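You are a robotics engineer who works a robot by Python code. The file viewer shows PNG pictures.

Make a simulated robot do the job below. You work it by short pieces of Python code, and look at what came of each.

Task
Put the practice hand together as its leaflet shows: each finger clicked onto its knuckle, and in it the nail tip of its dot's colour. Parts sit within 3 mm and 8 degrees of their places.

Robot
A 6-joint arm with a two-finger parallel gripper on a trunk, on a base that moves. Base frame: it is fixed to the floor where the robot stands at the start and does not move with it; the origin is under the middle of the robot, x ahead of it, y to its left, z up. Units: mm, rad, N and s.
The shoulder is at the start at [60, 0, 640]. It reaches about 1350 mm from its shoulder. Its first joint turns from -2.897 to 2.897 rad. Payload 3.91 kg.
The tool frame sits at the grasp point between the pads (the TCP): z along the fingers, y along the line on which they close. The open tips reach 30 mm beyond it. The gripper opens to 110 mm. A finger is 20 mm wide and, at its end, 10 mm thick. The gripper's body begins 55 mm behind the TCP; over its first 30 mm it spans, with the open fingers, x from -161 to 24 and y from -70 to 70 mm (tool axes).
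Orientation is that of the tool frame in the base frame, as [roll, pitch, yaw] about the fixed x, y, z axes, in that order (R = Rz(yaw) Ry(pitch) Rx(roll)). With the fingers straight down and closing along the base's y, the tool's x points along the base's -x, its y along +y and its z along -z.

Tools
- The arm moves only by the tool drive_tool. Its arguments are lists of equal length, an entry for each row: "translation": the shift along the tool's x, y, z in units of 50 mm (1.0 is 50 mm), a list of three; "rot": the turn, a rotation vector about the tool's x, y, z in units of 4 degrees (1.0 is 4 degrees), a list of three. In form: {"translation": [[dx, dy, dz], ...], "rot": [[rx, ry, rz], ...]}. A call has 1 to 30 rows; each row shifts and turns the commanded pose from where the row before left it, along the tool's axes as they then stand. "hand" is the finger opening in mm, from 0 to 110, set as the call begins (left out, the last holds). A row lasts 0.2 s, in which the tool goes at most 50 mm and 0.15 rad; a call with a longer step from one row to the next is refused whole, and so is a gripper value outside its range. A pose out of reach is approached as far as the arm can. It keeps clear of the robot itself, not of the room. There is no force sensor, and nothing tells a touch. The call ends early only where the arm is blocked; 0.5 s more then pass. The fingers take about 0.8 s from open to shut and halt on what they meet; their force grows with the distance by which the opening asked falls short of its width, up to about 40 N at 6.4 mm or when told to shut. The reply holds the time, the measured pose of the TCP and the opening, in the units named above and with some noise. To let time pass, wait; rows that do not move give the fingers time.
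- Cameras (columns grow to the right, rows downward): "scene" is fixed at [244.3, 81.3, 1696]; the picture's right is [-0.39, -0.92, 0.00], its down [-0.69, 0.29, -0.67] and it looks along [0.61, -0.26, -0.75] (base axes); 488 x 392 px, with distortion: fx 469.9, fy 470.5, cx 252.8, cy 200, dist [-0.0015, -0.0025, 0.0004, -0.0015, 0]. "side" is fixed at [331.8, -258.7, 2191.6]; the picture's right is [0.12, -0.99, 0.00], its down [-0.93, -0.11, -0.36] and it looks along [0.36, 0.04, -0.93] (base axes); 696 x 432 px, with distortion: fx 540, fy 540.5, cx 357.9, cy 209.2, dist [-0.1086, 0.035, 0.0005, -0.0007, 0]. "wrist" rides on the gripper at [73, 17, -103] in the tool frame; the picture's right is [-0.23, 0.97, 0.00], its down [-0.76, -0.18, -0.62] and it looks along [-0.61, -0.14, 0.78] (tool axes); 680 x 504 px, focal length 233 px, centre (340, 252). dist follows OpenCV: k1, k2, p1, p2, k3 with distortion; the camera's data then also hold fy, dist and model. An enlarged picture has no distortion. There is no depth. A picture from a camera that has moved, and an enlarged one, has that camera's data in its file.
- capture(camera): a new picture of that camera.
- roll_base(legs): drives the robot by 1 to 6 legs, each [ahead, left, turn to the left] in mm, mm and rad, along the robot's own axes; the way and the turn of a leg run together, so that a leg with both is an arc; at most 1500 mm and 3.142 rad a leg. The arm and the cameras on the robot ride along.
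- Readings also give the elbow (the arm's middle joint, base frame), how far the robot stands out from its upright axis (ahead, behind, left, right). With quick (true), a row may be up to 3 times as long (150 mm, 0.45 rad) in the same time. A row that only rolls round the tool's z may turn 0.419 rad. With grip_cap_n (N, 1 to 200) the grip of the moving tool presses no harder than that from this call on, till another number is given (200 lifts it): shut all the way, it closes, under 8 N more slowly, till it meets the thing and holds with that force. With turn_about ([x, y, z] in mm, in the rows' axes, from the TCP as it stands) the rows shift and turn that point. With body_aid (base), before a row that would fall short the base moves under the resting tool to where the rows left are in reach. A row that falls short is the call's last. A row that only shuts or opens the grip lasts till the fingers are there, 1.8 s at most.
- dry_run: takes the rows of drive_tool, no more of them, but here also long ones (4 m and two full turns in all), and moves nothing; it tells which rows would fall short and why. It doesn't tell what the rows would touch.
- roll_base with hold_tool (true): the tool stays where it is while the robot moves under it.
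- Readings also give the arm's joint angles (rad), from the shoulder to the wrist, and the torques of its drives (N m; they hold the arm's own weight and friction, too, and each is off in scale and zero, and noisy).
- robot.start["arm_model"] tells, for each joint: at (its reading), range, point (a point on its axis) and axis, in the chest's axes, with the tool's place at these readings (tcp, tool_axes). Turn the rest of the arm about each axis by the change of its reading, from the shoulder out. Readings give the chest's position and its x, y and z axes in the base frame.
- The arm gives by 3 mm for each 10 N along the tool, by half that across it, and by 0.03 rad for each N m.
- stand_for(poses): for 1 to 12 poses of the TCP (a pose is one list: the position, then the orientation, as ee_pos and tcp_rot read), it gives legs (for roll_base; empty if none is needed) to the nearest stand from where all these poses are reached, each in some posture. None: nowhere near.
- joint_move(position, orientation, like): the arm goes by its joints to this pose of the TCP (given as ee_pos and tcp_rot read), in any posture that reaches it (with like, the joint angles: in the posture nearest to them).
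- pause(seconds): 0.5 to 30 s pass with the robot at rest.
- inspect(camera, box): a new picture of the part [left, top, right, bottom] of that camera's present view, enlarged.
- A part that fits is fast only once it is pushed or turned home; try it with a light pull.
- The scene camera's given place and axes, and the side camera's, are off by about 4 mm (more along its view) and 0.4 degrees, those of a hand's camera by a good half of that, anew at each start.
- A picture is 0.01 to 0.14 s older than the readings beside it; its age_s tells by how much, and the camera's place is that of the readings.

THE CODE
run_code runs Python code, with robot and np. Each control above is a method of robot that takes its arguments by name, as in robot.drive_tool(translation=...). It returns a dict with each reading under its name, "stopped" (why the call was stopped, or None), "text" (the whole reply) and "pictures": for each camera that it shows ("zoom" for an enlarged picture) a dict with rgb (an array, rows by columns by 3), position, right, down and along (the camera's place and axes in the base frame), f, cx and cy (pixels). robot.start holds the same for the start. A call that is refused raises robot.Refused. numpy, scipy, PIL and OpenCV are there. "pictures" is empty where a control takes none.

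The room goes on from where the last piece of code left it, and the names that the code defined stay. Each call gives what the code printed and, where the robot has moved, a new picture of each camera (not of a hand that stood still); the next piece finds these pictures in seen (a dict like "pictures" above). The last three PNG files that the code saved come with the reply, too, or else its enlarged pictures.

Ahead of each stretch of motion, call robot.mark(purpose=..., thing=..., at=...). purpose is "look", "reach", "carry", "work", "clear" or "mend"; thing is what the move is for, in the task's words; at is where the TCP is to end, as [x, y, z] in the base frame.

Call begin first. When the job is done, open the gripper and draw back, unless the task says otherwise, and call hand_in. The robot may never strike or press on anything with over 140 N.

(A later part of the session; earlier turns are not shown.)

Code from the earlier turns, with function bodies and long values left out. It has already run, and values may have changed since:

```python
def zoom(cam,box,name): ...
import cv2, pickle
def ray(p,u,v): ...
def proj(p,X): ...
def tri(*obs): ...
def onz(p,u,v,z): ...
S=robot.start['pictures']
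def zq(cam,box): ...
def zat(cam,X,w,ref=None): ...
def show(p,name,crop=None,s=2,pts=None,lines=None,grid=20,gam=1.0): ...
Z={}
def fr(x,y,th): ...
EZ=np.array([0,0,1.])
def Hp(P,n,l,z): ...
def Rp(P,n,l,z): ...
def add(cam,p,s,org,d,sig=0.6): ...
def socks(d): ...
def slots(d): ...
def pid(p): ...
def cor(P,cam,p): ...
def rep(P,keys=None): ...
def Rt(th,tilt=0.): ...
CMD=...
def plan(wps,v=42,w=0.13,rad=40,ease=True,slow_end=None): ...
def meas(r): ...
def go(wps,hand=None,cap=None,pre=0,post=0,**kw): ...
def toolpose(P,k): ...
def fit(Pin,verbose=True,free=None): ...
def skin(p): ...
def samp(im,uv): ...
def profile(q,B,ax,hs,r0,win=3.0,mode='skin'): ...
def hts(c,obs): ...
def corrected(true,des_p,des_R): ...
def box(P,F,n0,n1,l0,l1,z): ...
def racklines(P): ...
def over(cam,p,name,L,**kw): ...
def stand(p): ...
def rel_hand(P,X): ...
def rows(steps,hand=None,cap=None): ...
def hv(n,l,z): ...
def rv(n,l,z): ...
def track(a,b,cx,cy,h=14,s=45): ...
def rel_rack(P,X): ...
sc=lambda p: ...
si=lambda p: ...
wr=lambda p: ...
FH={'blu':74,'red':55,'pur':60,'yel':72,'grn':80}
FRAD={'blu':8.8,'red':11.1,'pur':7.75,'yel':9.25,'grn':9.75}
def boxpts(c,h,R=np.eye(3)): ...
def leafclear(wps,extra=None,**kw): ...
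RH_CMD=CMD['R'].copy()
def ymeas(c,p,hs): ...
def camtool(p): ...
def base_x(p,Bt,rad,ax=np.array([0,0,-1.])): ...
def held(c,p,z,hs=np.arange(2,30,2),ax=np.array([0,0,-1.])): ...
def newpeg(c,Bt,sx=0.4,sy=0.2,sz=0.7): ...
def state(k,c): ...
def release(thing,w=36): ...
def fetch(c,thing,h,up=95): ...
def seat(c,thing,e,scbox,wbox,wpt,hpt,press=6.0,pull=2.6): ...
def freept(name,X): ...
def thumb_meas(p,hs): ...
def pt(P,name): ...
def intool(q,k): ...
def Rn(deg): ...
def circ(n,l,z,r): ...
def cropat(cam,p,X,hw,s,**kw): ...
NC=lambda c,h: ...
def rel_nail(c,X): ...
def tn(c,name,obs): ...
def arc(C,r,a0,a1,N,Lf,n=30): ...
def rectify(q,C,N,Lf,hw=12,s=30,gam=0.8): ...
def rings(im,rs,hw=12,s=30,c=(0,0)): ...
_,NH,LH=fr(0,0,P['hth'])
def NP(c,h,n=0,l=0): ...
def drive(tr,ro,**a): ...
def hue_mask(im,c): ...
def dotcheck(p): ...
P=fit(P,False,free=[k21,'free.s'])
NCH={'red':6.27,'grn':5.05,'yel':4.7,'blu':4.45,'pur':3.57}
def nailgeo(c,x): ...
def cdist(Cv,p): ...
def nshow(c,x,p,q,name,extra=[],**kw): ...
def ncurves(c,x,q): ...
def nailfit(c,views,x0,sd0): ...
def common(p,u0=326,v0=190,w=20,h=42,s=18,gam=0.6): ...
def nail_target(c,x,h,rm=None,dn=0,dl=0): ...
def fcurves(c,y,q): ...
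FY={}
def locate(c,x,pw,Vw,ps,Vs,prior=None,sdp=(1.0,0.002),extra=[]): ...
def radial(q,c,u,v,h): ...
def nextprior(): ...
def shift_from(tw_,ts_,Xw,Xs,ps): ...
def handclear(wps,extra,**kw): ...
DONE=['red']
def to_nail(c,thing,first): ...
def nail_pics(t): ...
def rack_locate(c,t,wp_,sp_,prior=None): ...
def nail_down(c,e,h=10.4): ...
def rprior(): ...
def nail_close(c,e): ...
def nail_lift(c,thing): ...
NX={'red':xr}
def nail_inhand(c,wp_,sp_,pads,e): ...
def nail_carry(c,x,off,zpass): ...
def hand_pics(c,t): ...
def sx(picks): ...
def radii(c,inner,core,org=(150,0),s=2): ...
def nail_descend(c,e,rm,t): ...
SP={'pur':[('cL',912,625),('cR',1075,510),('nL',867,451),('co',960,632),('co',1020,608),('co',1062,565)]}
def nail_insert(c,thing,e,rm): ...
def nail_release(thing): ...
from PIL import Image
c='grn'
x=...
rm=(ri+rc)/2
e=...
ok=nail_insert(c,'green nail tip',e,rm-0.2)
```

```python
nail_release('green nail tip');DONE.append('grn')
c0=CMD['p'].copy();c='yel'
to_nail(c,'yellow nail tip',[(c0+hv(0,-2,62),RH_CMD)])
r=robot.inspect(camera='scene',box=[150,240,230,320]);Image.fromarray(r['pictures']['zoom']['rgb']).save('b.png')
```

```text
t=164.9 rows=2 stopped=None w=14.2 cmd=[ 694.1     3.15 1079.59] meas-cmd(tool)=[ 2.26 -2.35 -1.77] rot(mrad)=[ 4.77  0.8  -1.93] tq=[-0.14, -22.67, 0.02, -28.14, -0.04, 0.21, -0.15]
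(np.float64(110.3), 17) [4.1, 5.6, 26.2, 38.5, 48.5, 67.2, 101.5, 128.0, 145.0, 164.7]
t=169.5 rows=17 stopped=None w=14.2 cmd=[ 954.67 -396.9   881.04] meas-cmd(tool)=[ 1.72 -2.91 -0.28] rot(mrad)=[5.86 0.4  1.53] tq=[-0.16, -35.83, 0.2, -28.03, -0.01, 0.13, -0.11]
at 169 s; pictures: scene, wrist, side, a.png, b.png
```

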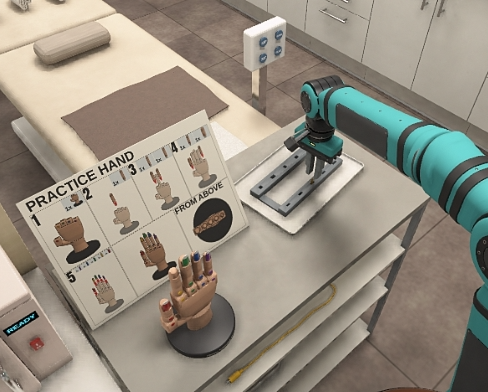

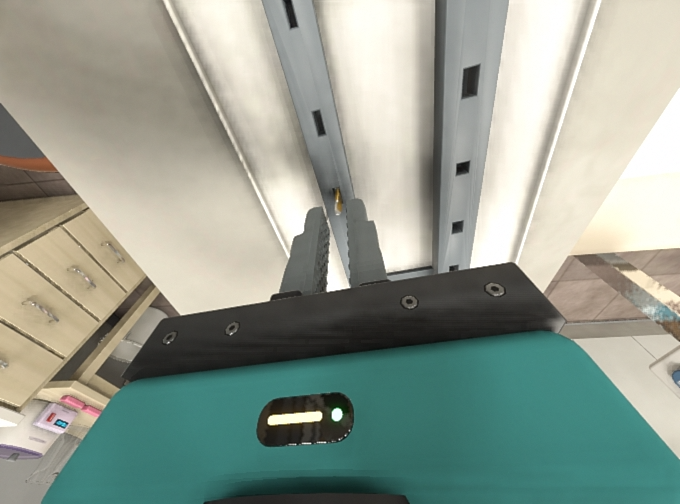

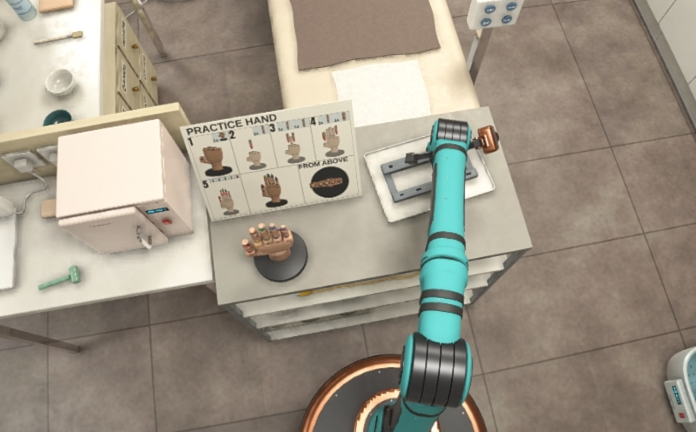

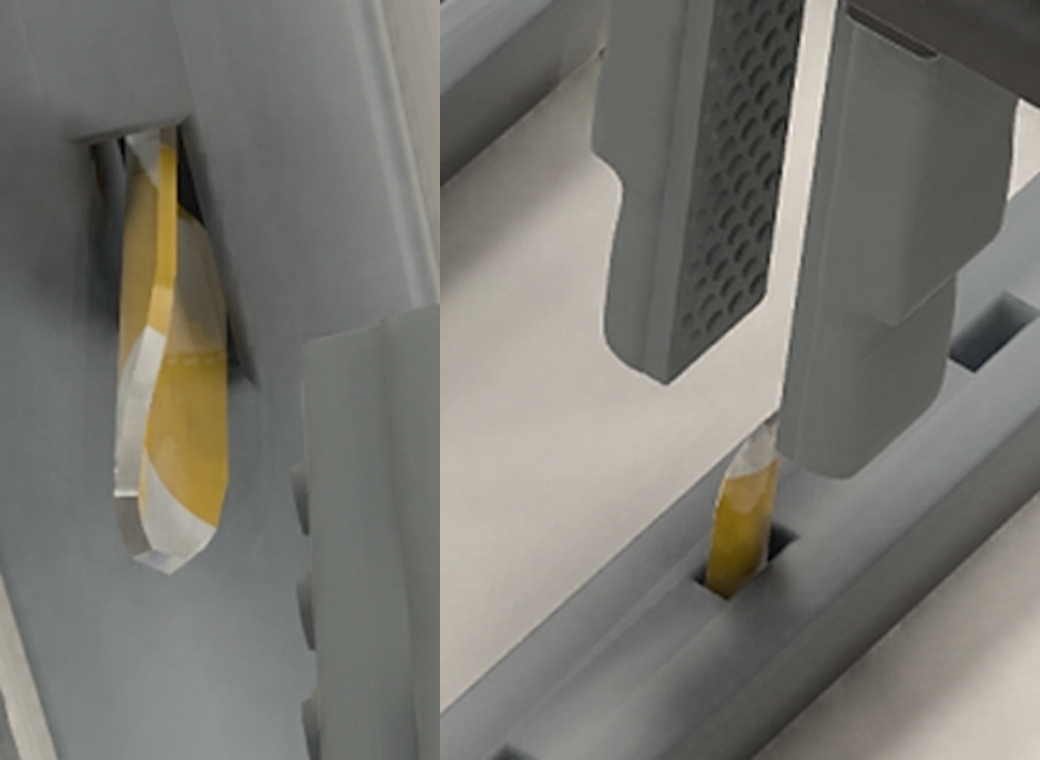

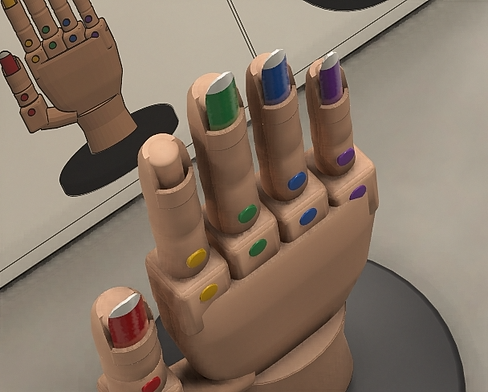

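```python
e=rack_locate(c,c+'h',{'Lin':(167,335),'Rin':(217,527),'BL':(188,115),'BR':(260,388)},{'padB':(667,385),'padBf':(765,298),'padF':(777,452),'BL':(693,579),'FL':(728,602),'FR':(801,535)})
assert np.abs(e[:2]).max()<3.5
nail_down(c,e-[0.6,-0.4,0],h=10.9)
```

```text
pad tips rel nail n,l,h [ 0.02 -0.09 30.95] rack shift [-1.32 -0.28] nail in slot [0.01 0.04] rot [ 4.02 -3.39  1.06] cmd-true [ 2.46 -0.09 -0.75] max res 2.3
t=170.5 rows=3 stopped=None w=14.2 cmd=[ 955.33 -396.93  860.99] meas-cmd(tool)=[ 2.03 -0.72 -0.12] rot(mrad)=[6.86 0.4  1.53] tq=[-0.49, -37.45, 0.18, -27.26, -0.04, 0.01, -0.17]
at 170 s; pictures: scene, wrist, side, a.png
```

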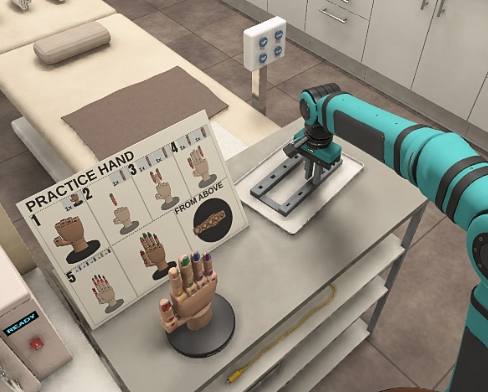

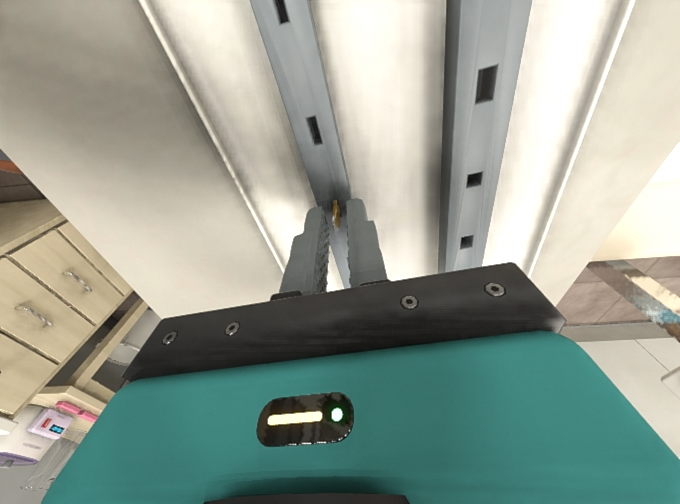

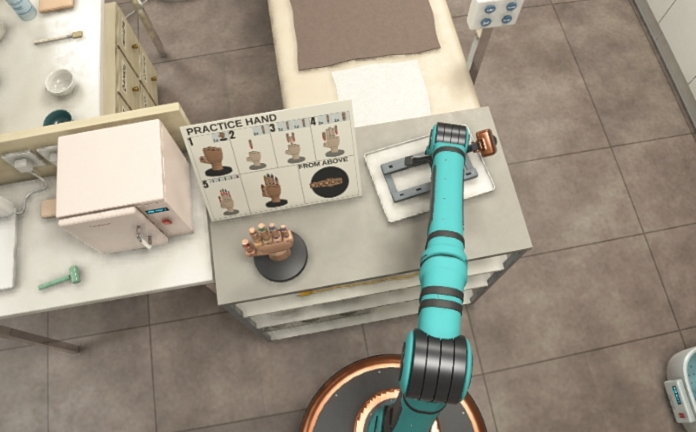

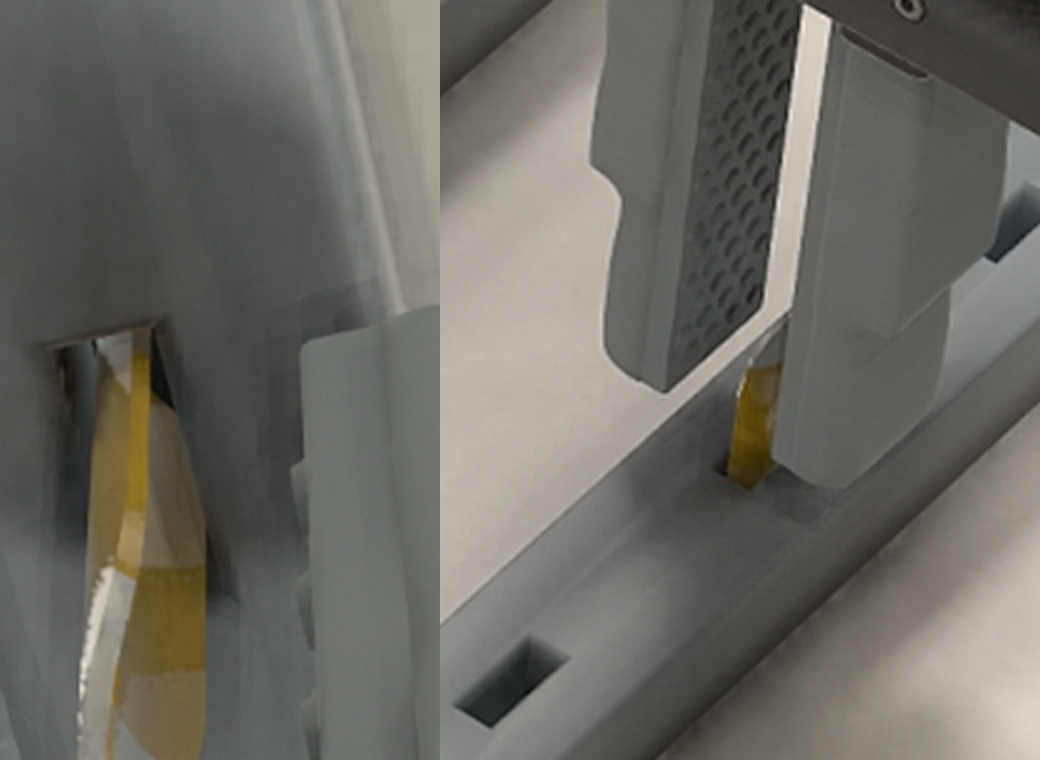

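```python
e=rack_locate(c,c+'o',{'Lin':(136,579),'BL':(161,318),'BR':(245,610)},{'padB':(666,393),'padBf':(763,307),'padF':(773,460),'BL':(714,468),'FL':(750,491)},prior=rprior())
```

```text
pad tips rel nail n,l,h [ 1.03 -0.14 10.52] rack shift [-1.17 -0.27] nail in slot [-0.06  0.02] rot [ 3.9  -3.08  1.29] cmd-true [ 2.1  -0.53 -0.37] max res 1.7
at 170 s; pictures: none, as the robot has not moved
```

```python
nail_close(c,e); nail_lift(c,'yellow nail tip')
```

```text
t=172.0 rows=5 stopped=None w=2.6 cmd=[ 954.58 -397.28  860.99] meas-cmd(tool)=[ 0.54 -2.81 -0.82] rot(mrad)=[-0.32  2.4   0.54] tq=[-0.16, -36.01, -0.44, -27.64, 0.08, 0.06, -0.17]
t=173.3 rows=4 stopped=None w=2.6 cmd=[ 954.76 -397.2   885.99] meas-cmd(tool)=[ 1.44 -3.03 -0.53] rot(mrad)=[-0.32  2.4   0.54] tq=[0.79, -36.29, -0.05, -27.42, 0.08, 0.1, -0.21]
at 173 s; pictures: scene, wrist, side, a.png
```

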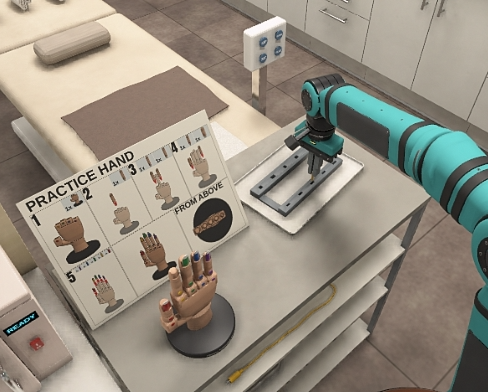

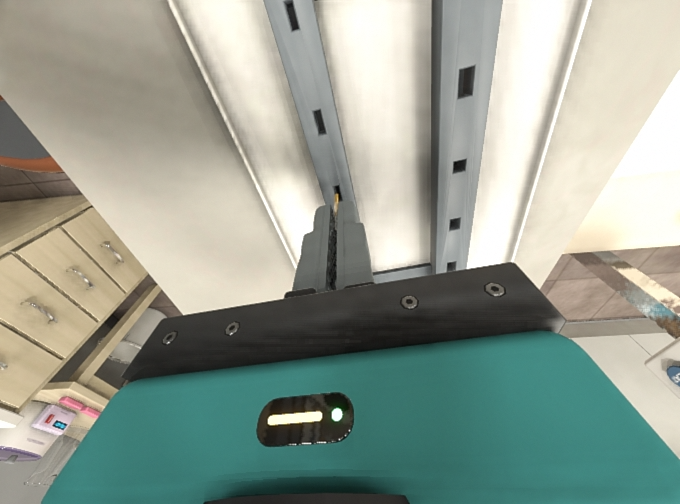

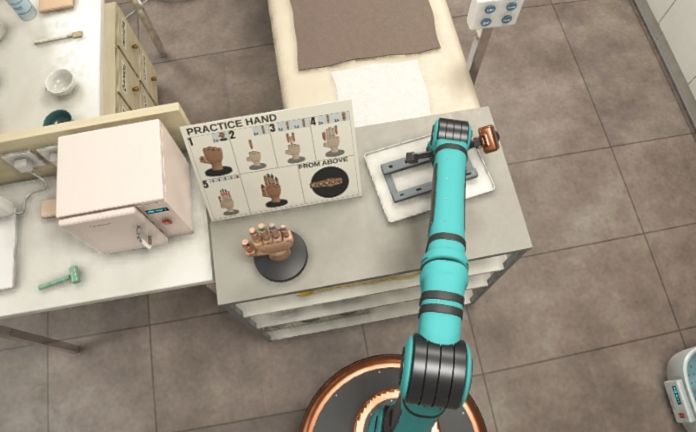

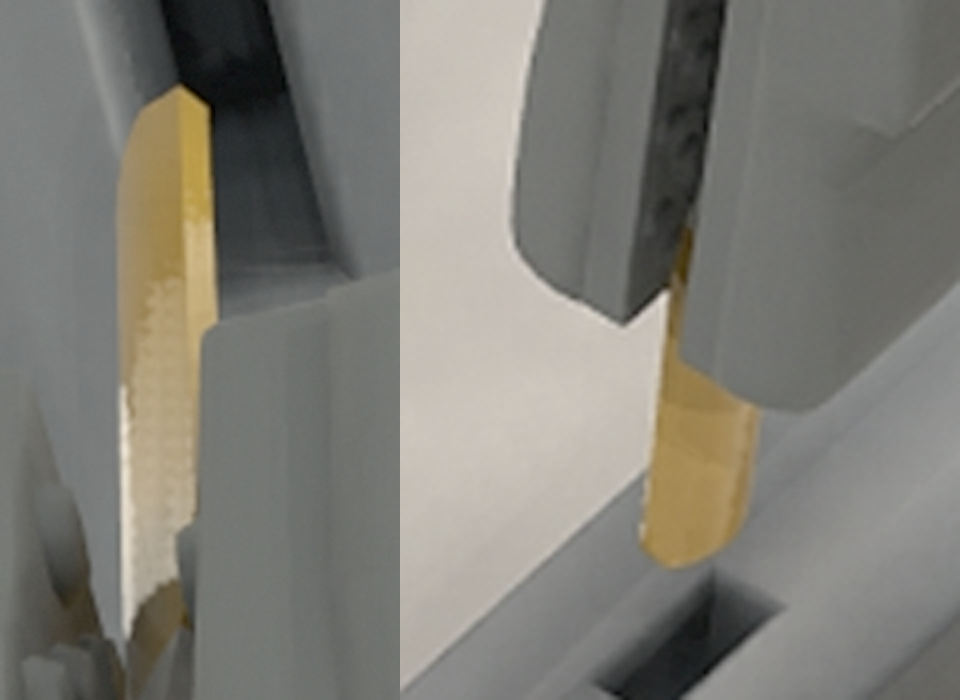

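```python
x=nail_inhand(c,[('BLo',180,85),('BLi',210,108),('Li',214,210),('Li',217,310),('Lo',183,190),('Lo',187,300),('Bo',143,112),('sil',117,200),('sil',119,420)],[('BLo',642,547),('Bo',672,569),('Bo',712,558),('Bo',740,530),('sil',754,460),('Li',652,450)],[(623,326),(680,361)],e)
x_=x.copy();x_[3:6]=np.where(np.abs(x[3:6])>np.radians(0.8),x[3:6],0)
p_,R_=nail_target(c,x_,3,rm=FRAD[c]-2.0);print(p_,P['z_'+c]+FH[c],P['z_grn']+FH['grn'],DONE)
```

```text
apex [ 0.52 -1.94 54.8 ] [0.15 0.07 0.26] rot deg [1.35 0.17 0.03] [0.33 0.78 0.56] Ri,phi,Lb,cut 6.2 54.2 [31.    2.78] res [ 0.1 -0.3 -0.6 -0.5 -0.6 -0.2  0.2  0.  -1.   0.2  0.4 -0.4  0.3 -2.3  0.8  0.7 -0.3  0.2]
[ 683.99   26.33 1094.12] 1036.2824214135253 1049.2158063094857 ['red', 'pur', 'blu', 'grn']
at 173 s; pictures: none, as the robot has not moved
```

```python
nail_carry(c,x,np.array([2.3,-0.6,-1.2]),1140)
```

```text
(np.float64(138.4), 18) [106.4, 74.8, 48.0, 26.0, 20.3, 9.4, 7.5, 3.4]
t=178.0 rows=18 stopped=None w=2.6 cmd=[ 686.29   25.73 1092.92] meas-cmd(tool)=[ 0.97 -0.98 -1.81] rot(mrad)=[ 4.29 -1.2  -1.98] tq=[0.6, -23.98, -0.57, -27.86, -0.04, 0.2, -0.21]
at 178 s; pictures: scene, wrist, side, a.png
```

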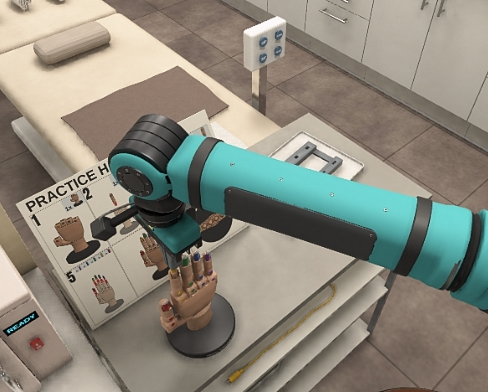

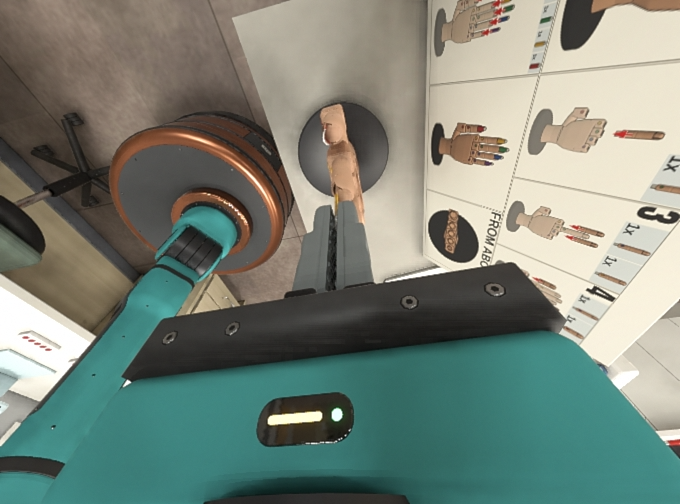

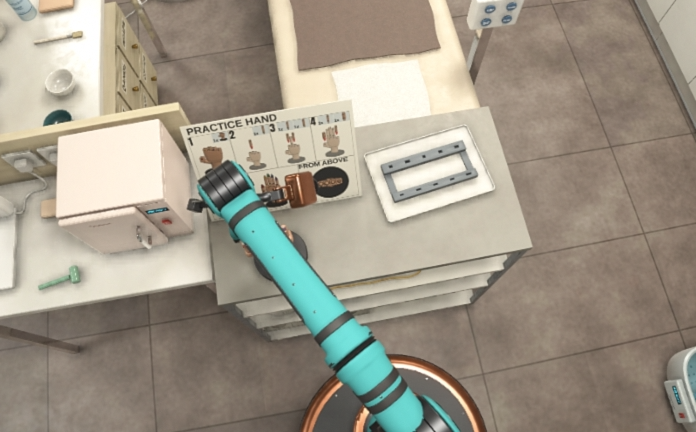

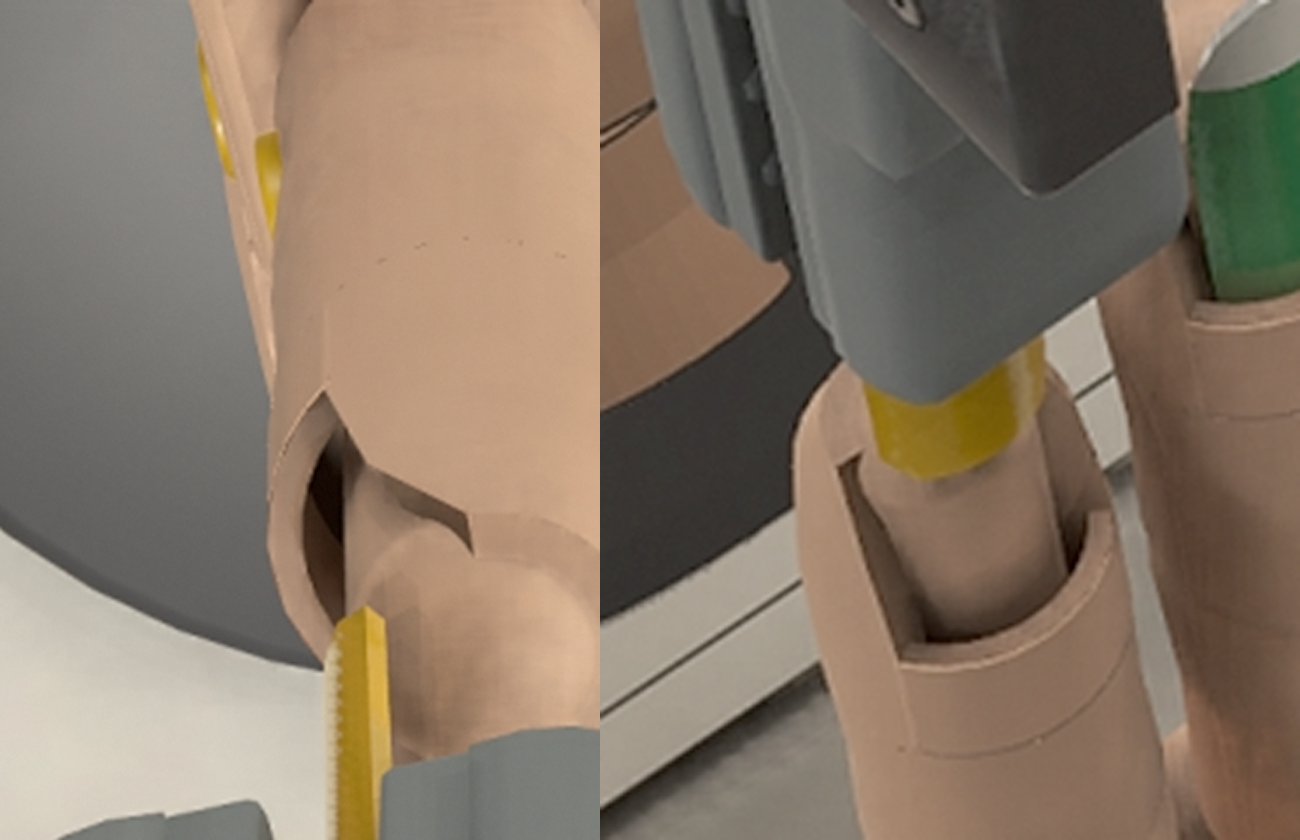

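```python
SP[c]=[('cL',900,663),('cR',1111,515),('nL',836,466),('co',970,670),('co',1050,635),('co',1101,572)]
e=locate(c,x,Z[c+'1w'],(2,(150,0),1.2,[('cL',326,389),('nL',468,514),('co',281,460),('co',268,545),('co',295,632),('top',535,515),('BLo',367,606)]),Z[c+'1s'],(3.5,(134,66),0.7,sx(SP[c]+[('BLo',882,460),('Bo',925,480),('Bo',975,467),('Bo',1020,432),('padB',768,263)])))
ri,rc=radii(c,[(313,478),(303,535),(318,600)],[(343,490),(345,590)]);rm=(ri+rc)/2;print(ri,rc,rm,FRAD[c])
```

```text
nail foot n,l,h [-6.66  0.06  2.5 ] nail tilt deg [0.05 0.09 0.15] cmd-true [ 1.73 -1.18 -0.7 ] shape [ 55.55   9.44 -13.2    6.44   0.24   0.09   0.22] res [-1.  -0.5 -2.4  0.5  0.1 -1.  -2.2  0.1 -0.3 -0.9  0.4  0.7  2.  -1.3  0.4  0.6 -1.9 -0.8  0.6 -2.3 -0.4 -1.4  1.6  0.8 -0.5  1.2]
collar inner [7.87, 7.99, 8.07] core [6.21, 6.2]
7.976666666666667 6.205 7.090833333333333 9.25
at 178 s; pictures: none, as the robot has not moved
```

```python
nail_descend(c,e,rm+0.2,c+'2')
```

```text
t=179.3 rows=5 stopped=None w=2.6 cmd=[ 685.72   25.46 1078.71] meas-cmd(tool)=[ 1.71 -1.4  -1.62] rot(mrad)=[ 4.29 -1.25  0.02] tq=[-0.58, -24.76, -0.35, -27.81, -0.05, 0.1, -0.1]
at 179 s; pictures: scene, wrist, side, a.png
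```

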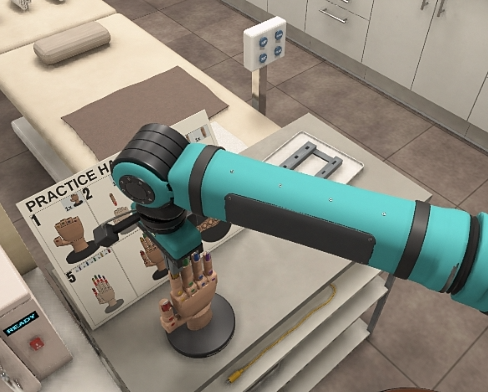

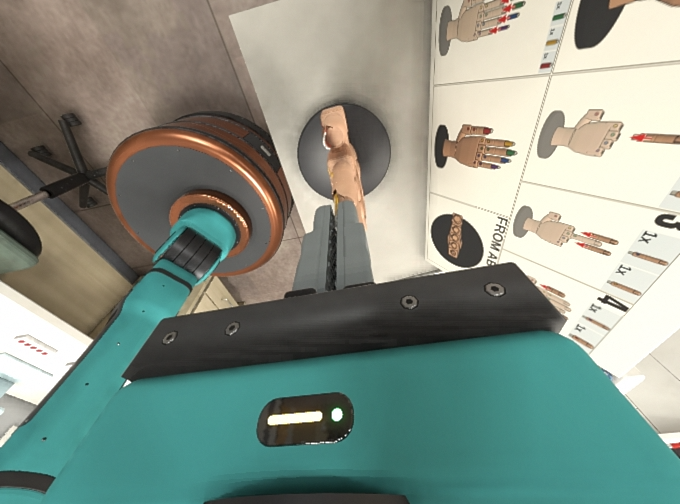

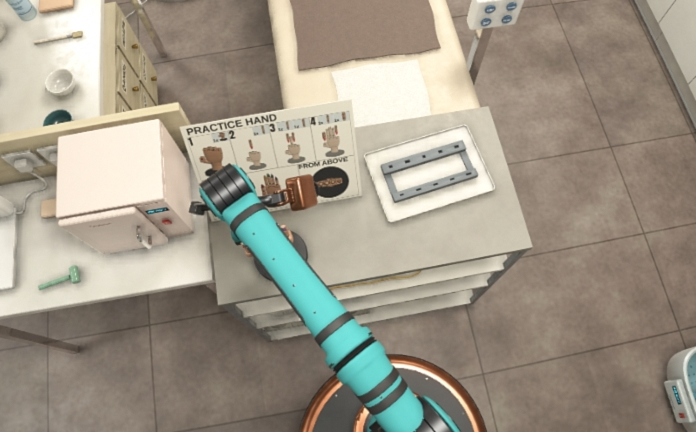

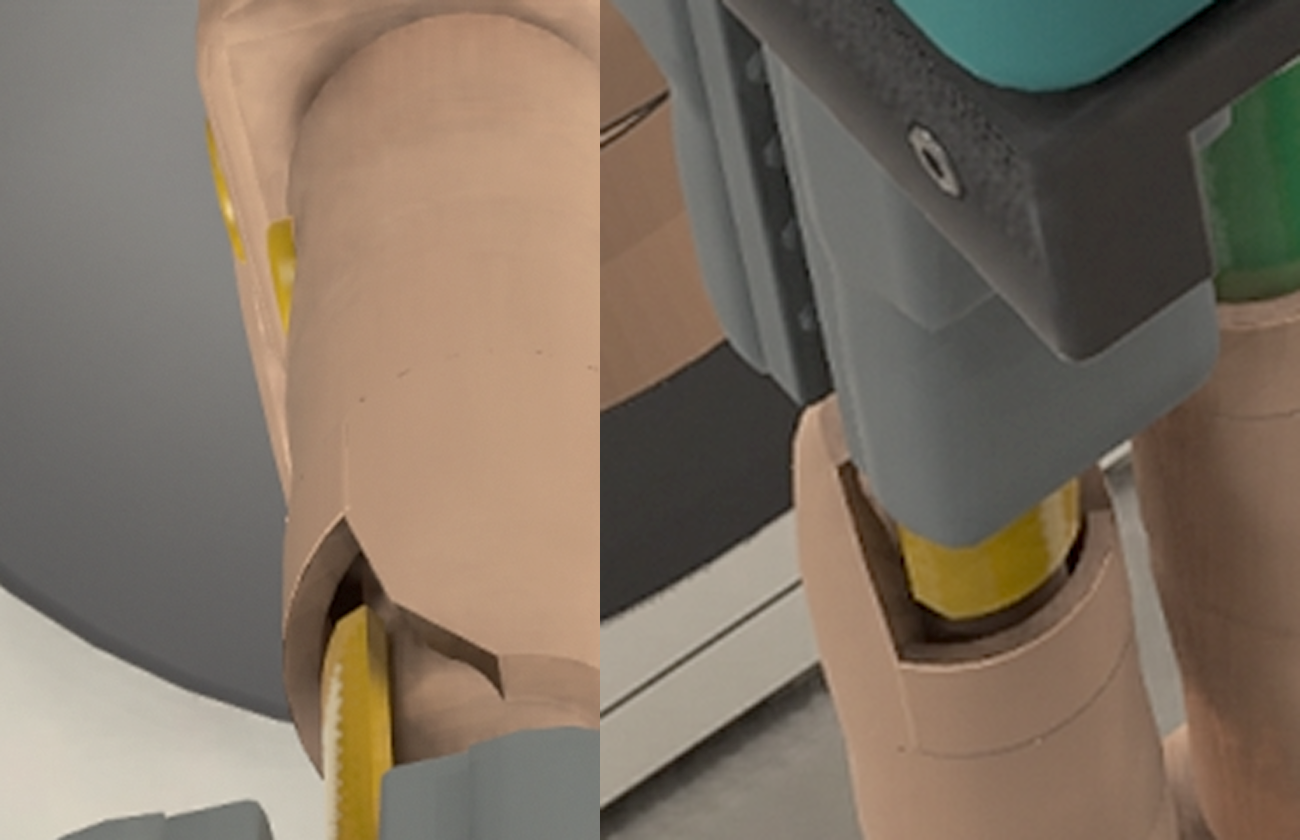

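```python
e=locate(c,x,Z[c+'2w'],(2,(150,0),1.2,[('cL',345,514),('nL',497,655),('co',296,585),('co',282,660),('co',305,745),('top',565,655),('BLo',366,605)]),Z[c+'2s'],(3.5,(134,66),0.7,sx(SP[c]+[('BLo',915,597),('Bo',953,620),('Bo',1010,606),('Bo',1057,570),('padB',803,405)])),prior=nextprior(),sdp=(0.7,0.003))
```

```text
nail foot n,l,h [ -7.42   0.06 -11.18] nail tilt deg [0.05 0.13 0.13] cmd-true [ 1.86 -1.19 -1.22] shape [ 55.43   9.45 -13.24   6.46   0.24   0.1    0.25] res [-0.9 -0.6 -1.8  0.7 -0.9 -1.3 -0.3  0.1  0.1 -0.5  0.3  0.9  1.9 -1.   0.1  0.7 -1.6 -0.7  0.6 -1.  -0.1 -2.9  0.9 -0.4  1.   1.7]
at 179 s; pictures: none, as the robot has not moved
```

```python
ok=nail_insert(c,'yellow nail tip',e,rm-0.35);print(ok)
```

```text
t=180.1 rows=3 stopped=None w=2.6 cmd=[ 686.24   25.61 1074.21] meas-cmd(tool)=[ 2.15 -1.86 -3.04] rot(mrad)=[ 6.29 -2.2  -2.  ] tq=[0.67, -23.23, 0.08, -27.29, -0.11, 0.01, -0.3]
t=181.3 rows=4 stopped=None w=2.6 cmd=[ 686.24   25.61 1065.89] meas-cmd(tool)=[ 2.18 -1.68 -1.85] rot(mrad)=[3.29 1.72 1.1 ] tq=[-0.23, -23.36, 0.4, -28.25, -0.03, 0.2, -0.19]
foot by reading -23.384713514131363 load N -0.754545454545453
True
at 181 s; pictures: scene, wrist, side, a.png
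```

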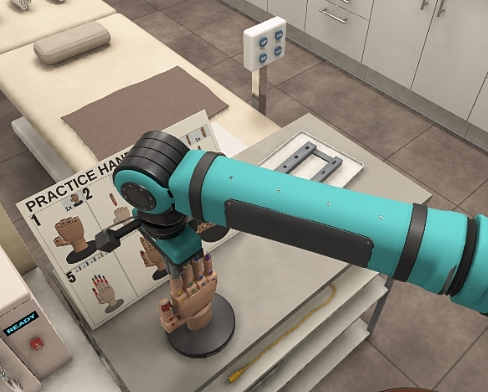

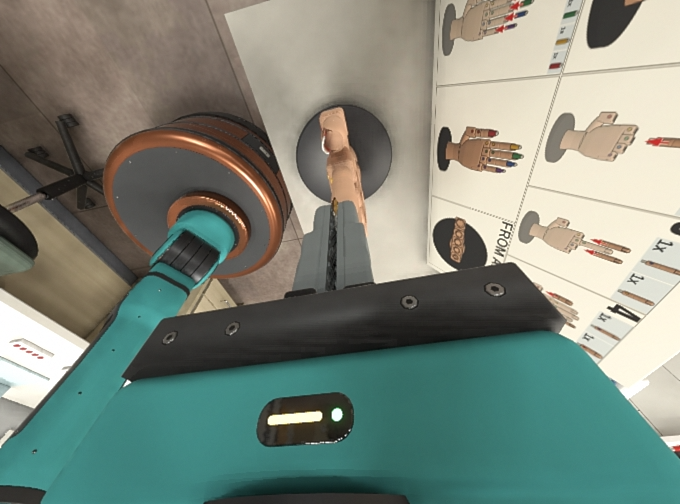

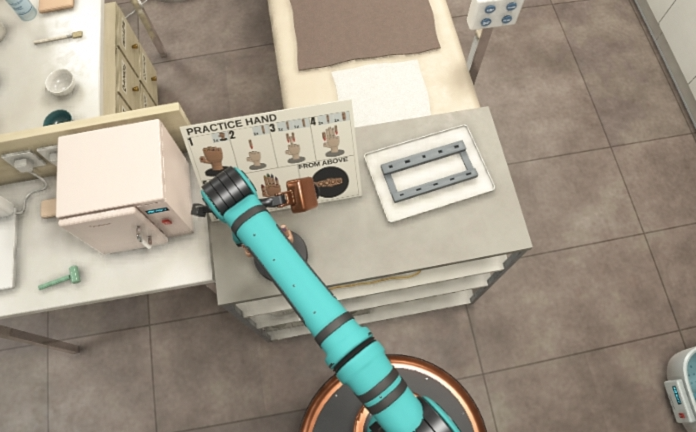

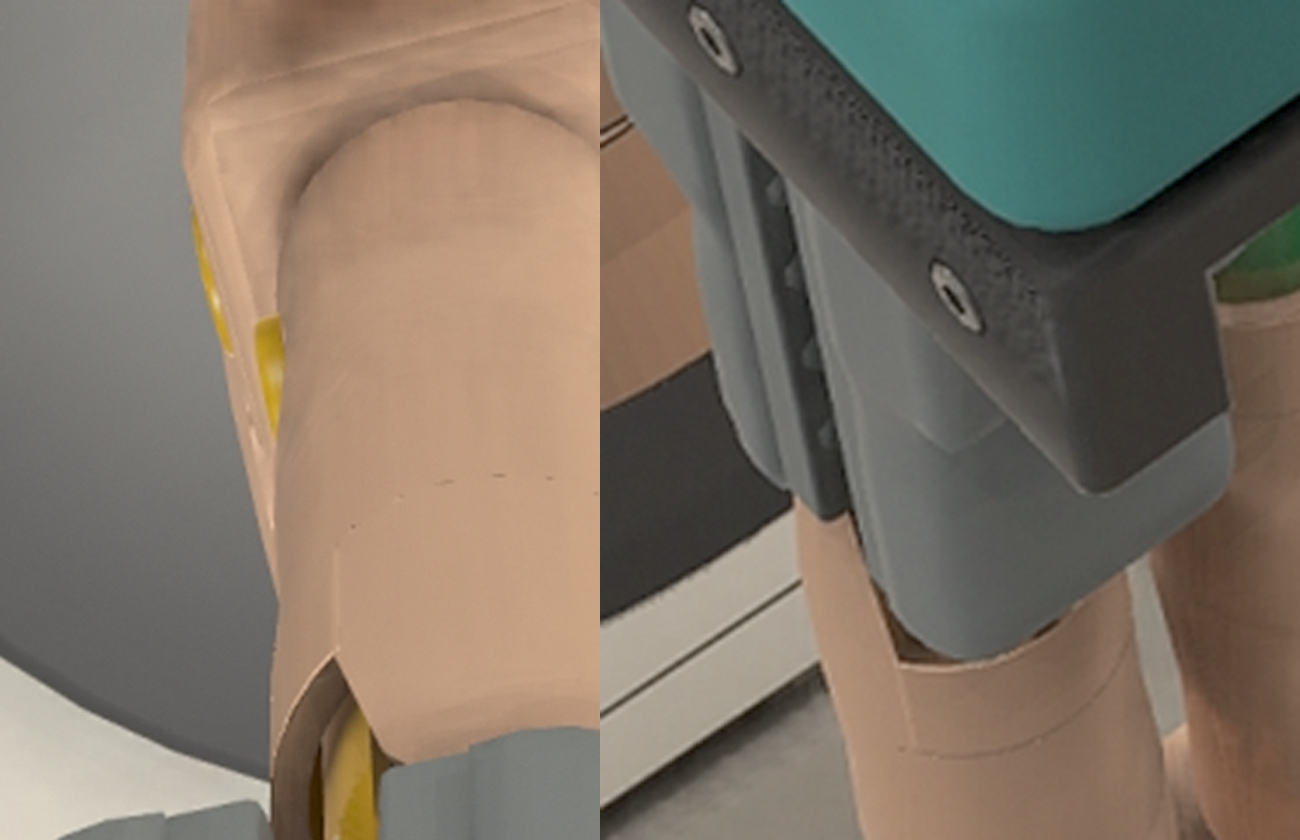

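```python
DONE.append('yel')
c0=CMD['p'].copy()
end=c0+hv(-60,-170,125)
robot.mark(purpose='clear',thing='yellow nail tip',at=list(end))
rows([hv(0,0,0.8),hv(0,0,0)],hand=30)
wp=[(c0+hv(0,1,85),None),(end,None)]
kw=dict(rad=[30],v=45)
cl=leafclear(wp,**kw);hc=handclear(wp,[([0,20,-10],[10,5,40]),([0,-20,-10],[10,5,40]),([0,35,-10],[10,5,40]),([0,-35,-10],[10,5,40])],**kw);print(cl,hc)
assert cl[0]>20 and min(hc)>2.5
r=go(wp,hand=60,cap=200,**kw)
print(r['stopped'])
Z['fin_s']=zq('scene',[150,240,230,320]);Image.fromarray(Z['fin_s']['rgb']).resize((976,784),Image.LANCZOS).save('a.png')
Z['fin_t']=zq('side',[232,212,312,282]);Image.fromarray(Z['fin_t']['rgb']).save('b.png')
dotcheck(Z['fin_s'])
```

```text
t=182.0 rows=2 stopped=None w=29.9 cmd=[ 686.24   25.61 1066.69] meas-cmd(tool)=[ 2.71 -1.41 -0.74] rot(mrad)=[ 4.29 -3.25 -0.03] tq=[-0.21, -23.97, 0.0, -28.09, -0.06, 0.18, -0.18]
(np.float64(210.1), 9) [5.6, 10.9, 25.5, 54.7, 70.8, 94.1, 116.0, 135.5, 148.8]
t=184.3 rows=9 stopped=None w=59.9 cmd=[ 685.55 -154.67 1190.89] meas-cmd(tool)=[ 0.44 -3.12 -2.29] rot(mrad)=[ 0.3   6.8  -1.77] tq=[0.69, -13.53, -0.08, -26.29, -0.08, 0.27, -0.28]
None
red dot off (l,z) mm -0.28 -0.28
yel dot off (l,z) mm 0.04 -0.15
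grn dot off (l,z) mm 0.03 -0.26
blu dot off (l,z) mm 0.12 -0.33
pur dot off (l,z) mm 0.04 -0.38
at 184 s; pictures: scene, wrist, side, a.png, b.png
```

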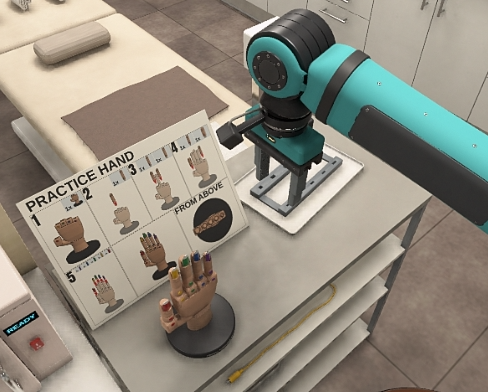

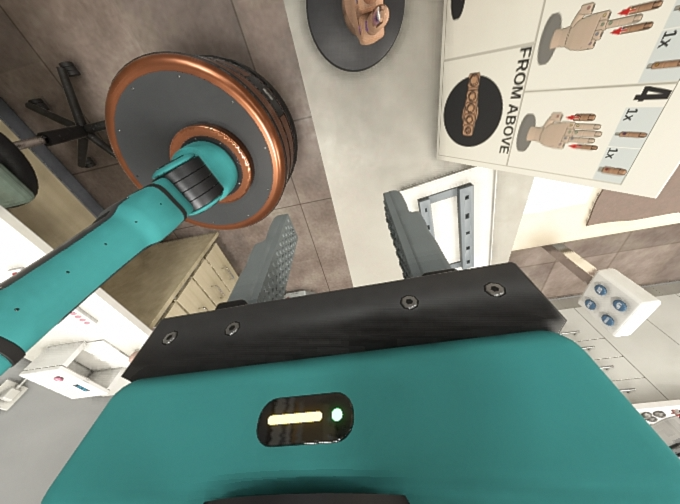

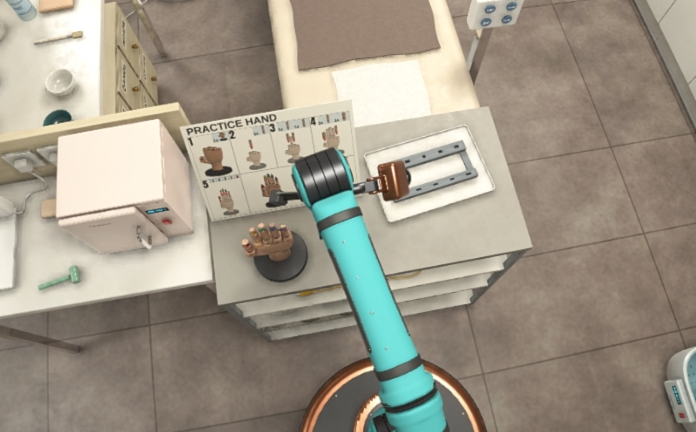

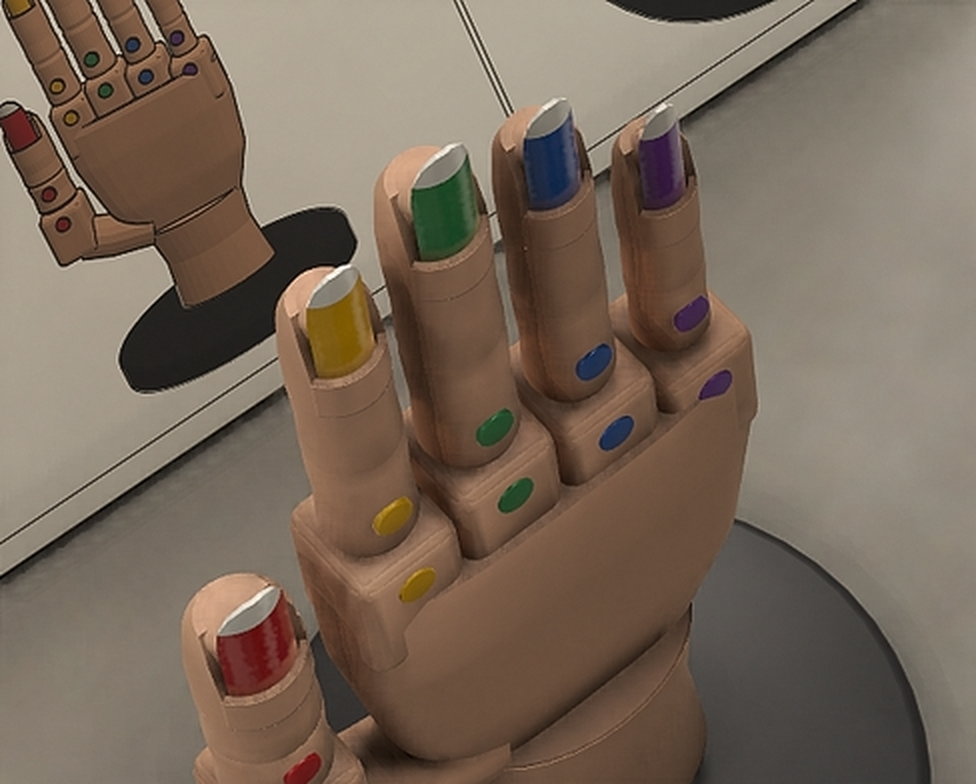

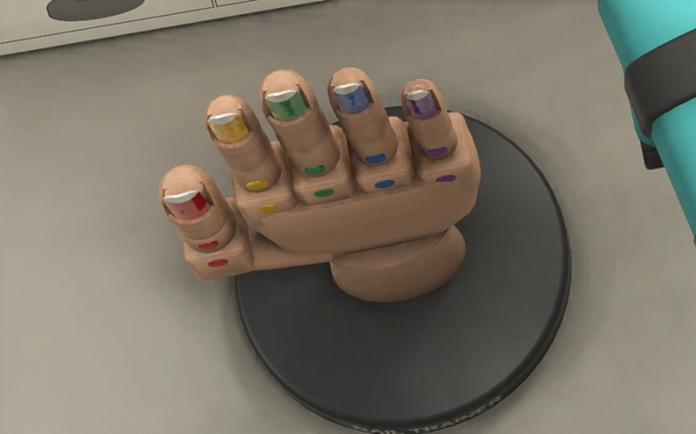

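```python
tiles=[];tiles2=[]
for cc in ['red','yel','grn','blu','pur']:
    xx=NX[cc].copy();Ri=xx[6];phi=xx[7]
    C0=Hp(P,FY[cc][5],P.get('a_'+cc,0)+FY[cc][6],P['z_'+cc]+FH[cc]);Ro=FRAD[cc]-2.9+1.2
    pol=lambda r,a,h:C0-r*np.cos(a)*NH+r*np.sin(a)*LH+h*EZ
    u,v=proj(sc(S['scene']),pol(6,0,0));p=zq('scene',[int(u)-16,int(v)-13,int(u)+16,int(v)+13]);q=sc(p)
    pb=np.arcsin(min(NCH[cc]/Ri,1))
    im=p['rgb'].copy();m=hue_mask(im,cc).astype(np.uint8)
    n,lab,st,ce=cv2.connectedComponentsWithStats(m);u0,v0=proj(q,pol(Ro,0,0));i=min([i for i in range(1,n) if st[i,4]>300],key=lambda i:np.hypot(*(ce[i]-[u0,v0])));m=lab==i
    out=[]
    for a in(-0.3,0,0.3,0.6):
        hs=np.arange(-16,16,0.1);uv=proj(q,np.array([pol(Ro,a,h) for h in hs]));ins=m[uv[:,1].astype(int).clip(0,m.shape[0]-1),uv[:,0].astype(int).clip(0,m.shape[1]-1)]
        out.append(hs[ins].max() if ins.any() else np.nan)
    print(cc,'white edge above fingertip',np.round(out,1),'-> foot',round(np.nanmean(out)-31,1),'above collar',round(np.nanmean(out)-FY[cc][2],1))
    for pts in([pol(Ro,a,7.7) for a in np.linspace(-pb,pb,15)],[pol(Ro,phi,h) for h in(-13,3)],[pol(Ro,-phi,h) for h in(-13,3)],[pol(FY[cc][1],a,FY[cc][2]) for a in np.linspace(-.95,.95,15)]):
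        cv2.polylines(im,[np.round(proj(q,np.array(pts))*8).astype(np.int32)],False,(0,255,255),1,cv2.LINE_AA,3)
    tiles.append(im[:,100:388])
Image.fromarray(np.hstack(tiles)).save('a.png')
r=robot.inspect(camera='side',box=[170,85,520,310]);Image.fromarray(r['pictures']['zoom']['rgb']).save('b.png')
r=robot.inspect(camera='scene',box=[10,105,270,335]);Image.fromarray(r['pictures']['zoom']['rgb']).resize((976,784),Image.LANCZOS).save('c.png')
```

```text
red white edge above fingertip [7.9 8.1 8.4 8.2] -> foot -22.9 above collar 20.7
yel white edge above fingertip [7.8 8.1 8.1 8.1] -> foot -23.0 above collar 21.3
grn white edge above fingertip [7.6 7.9 7.9 8.1] -> foot -23.1 above collar 21.1
blu white edge above fingertip [nan 8.7 8.6 8.5] -> foot -22.4 above collar 21.1
pur white edge above fingertip [-8.8  8.3  8.2  8.1] -> foot -27.1 above collar 16.9
at 184 s; pictures: a.png, b.png, c.png
```

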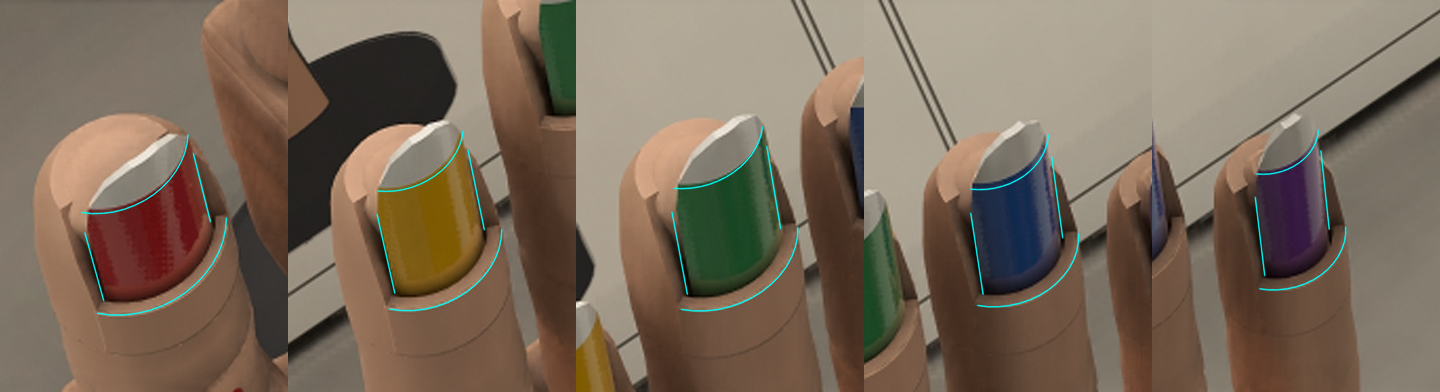

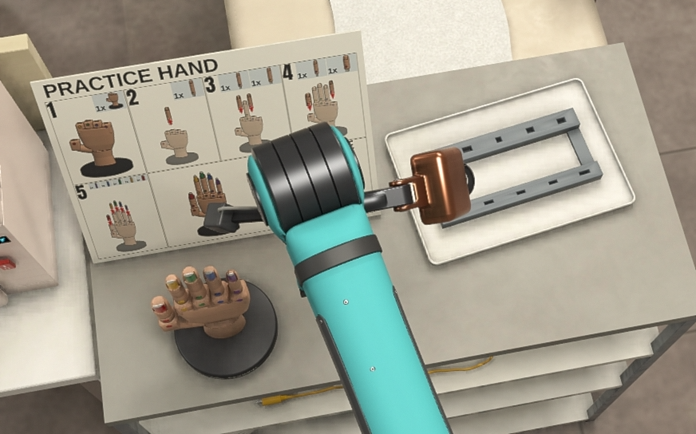

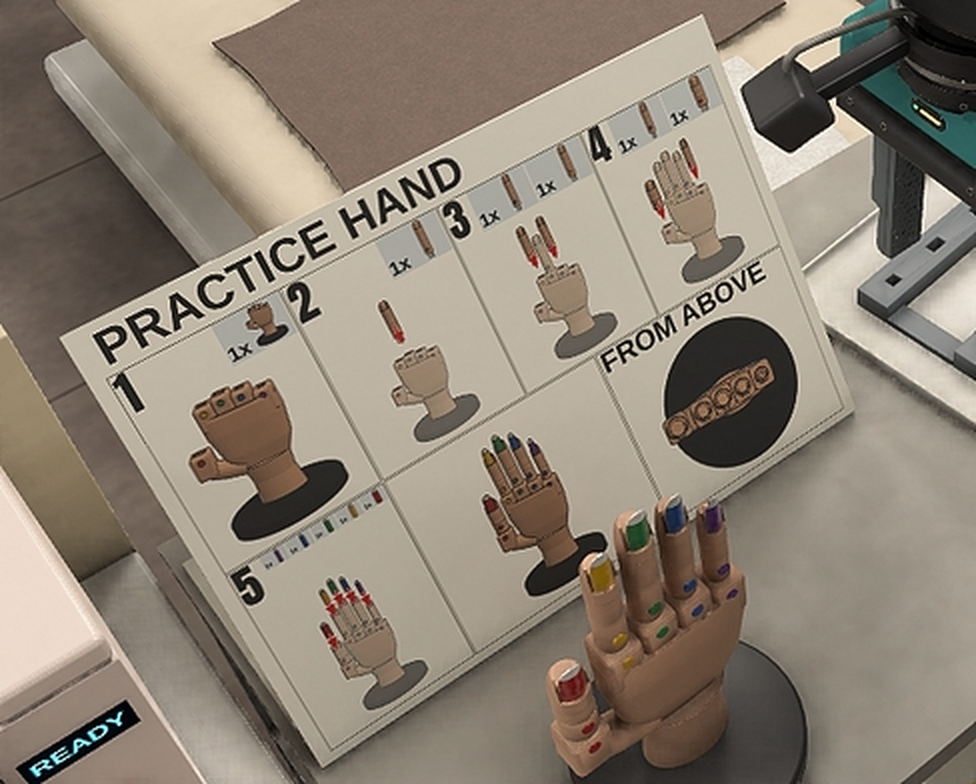

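Request:
hand_in()

```text
Handed in.
```

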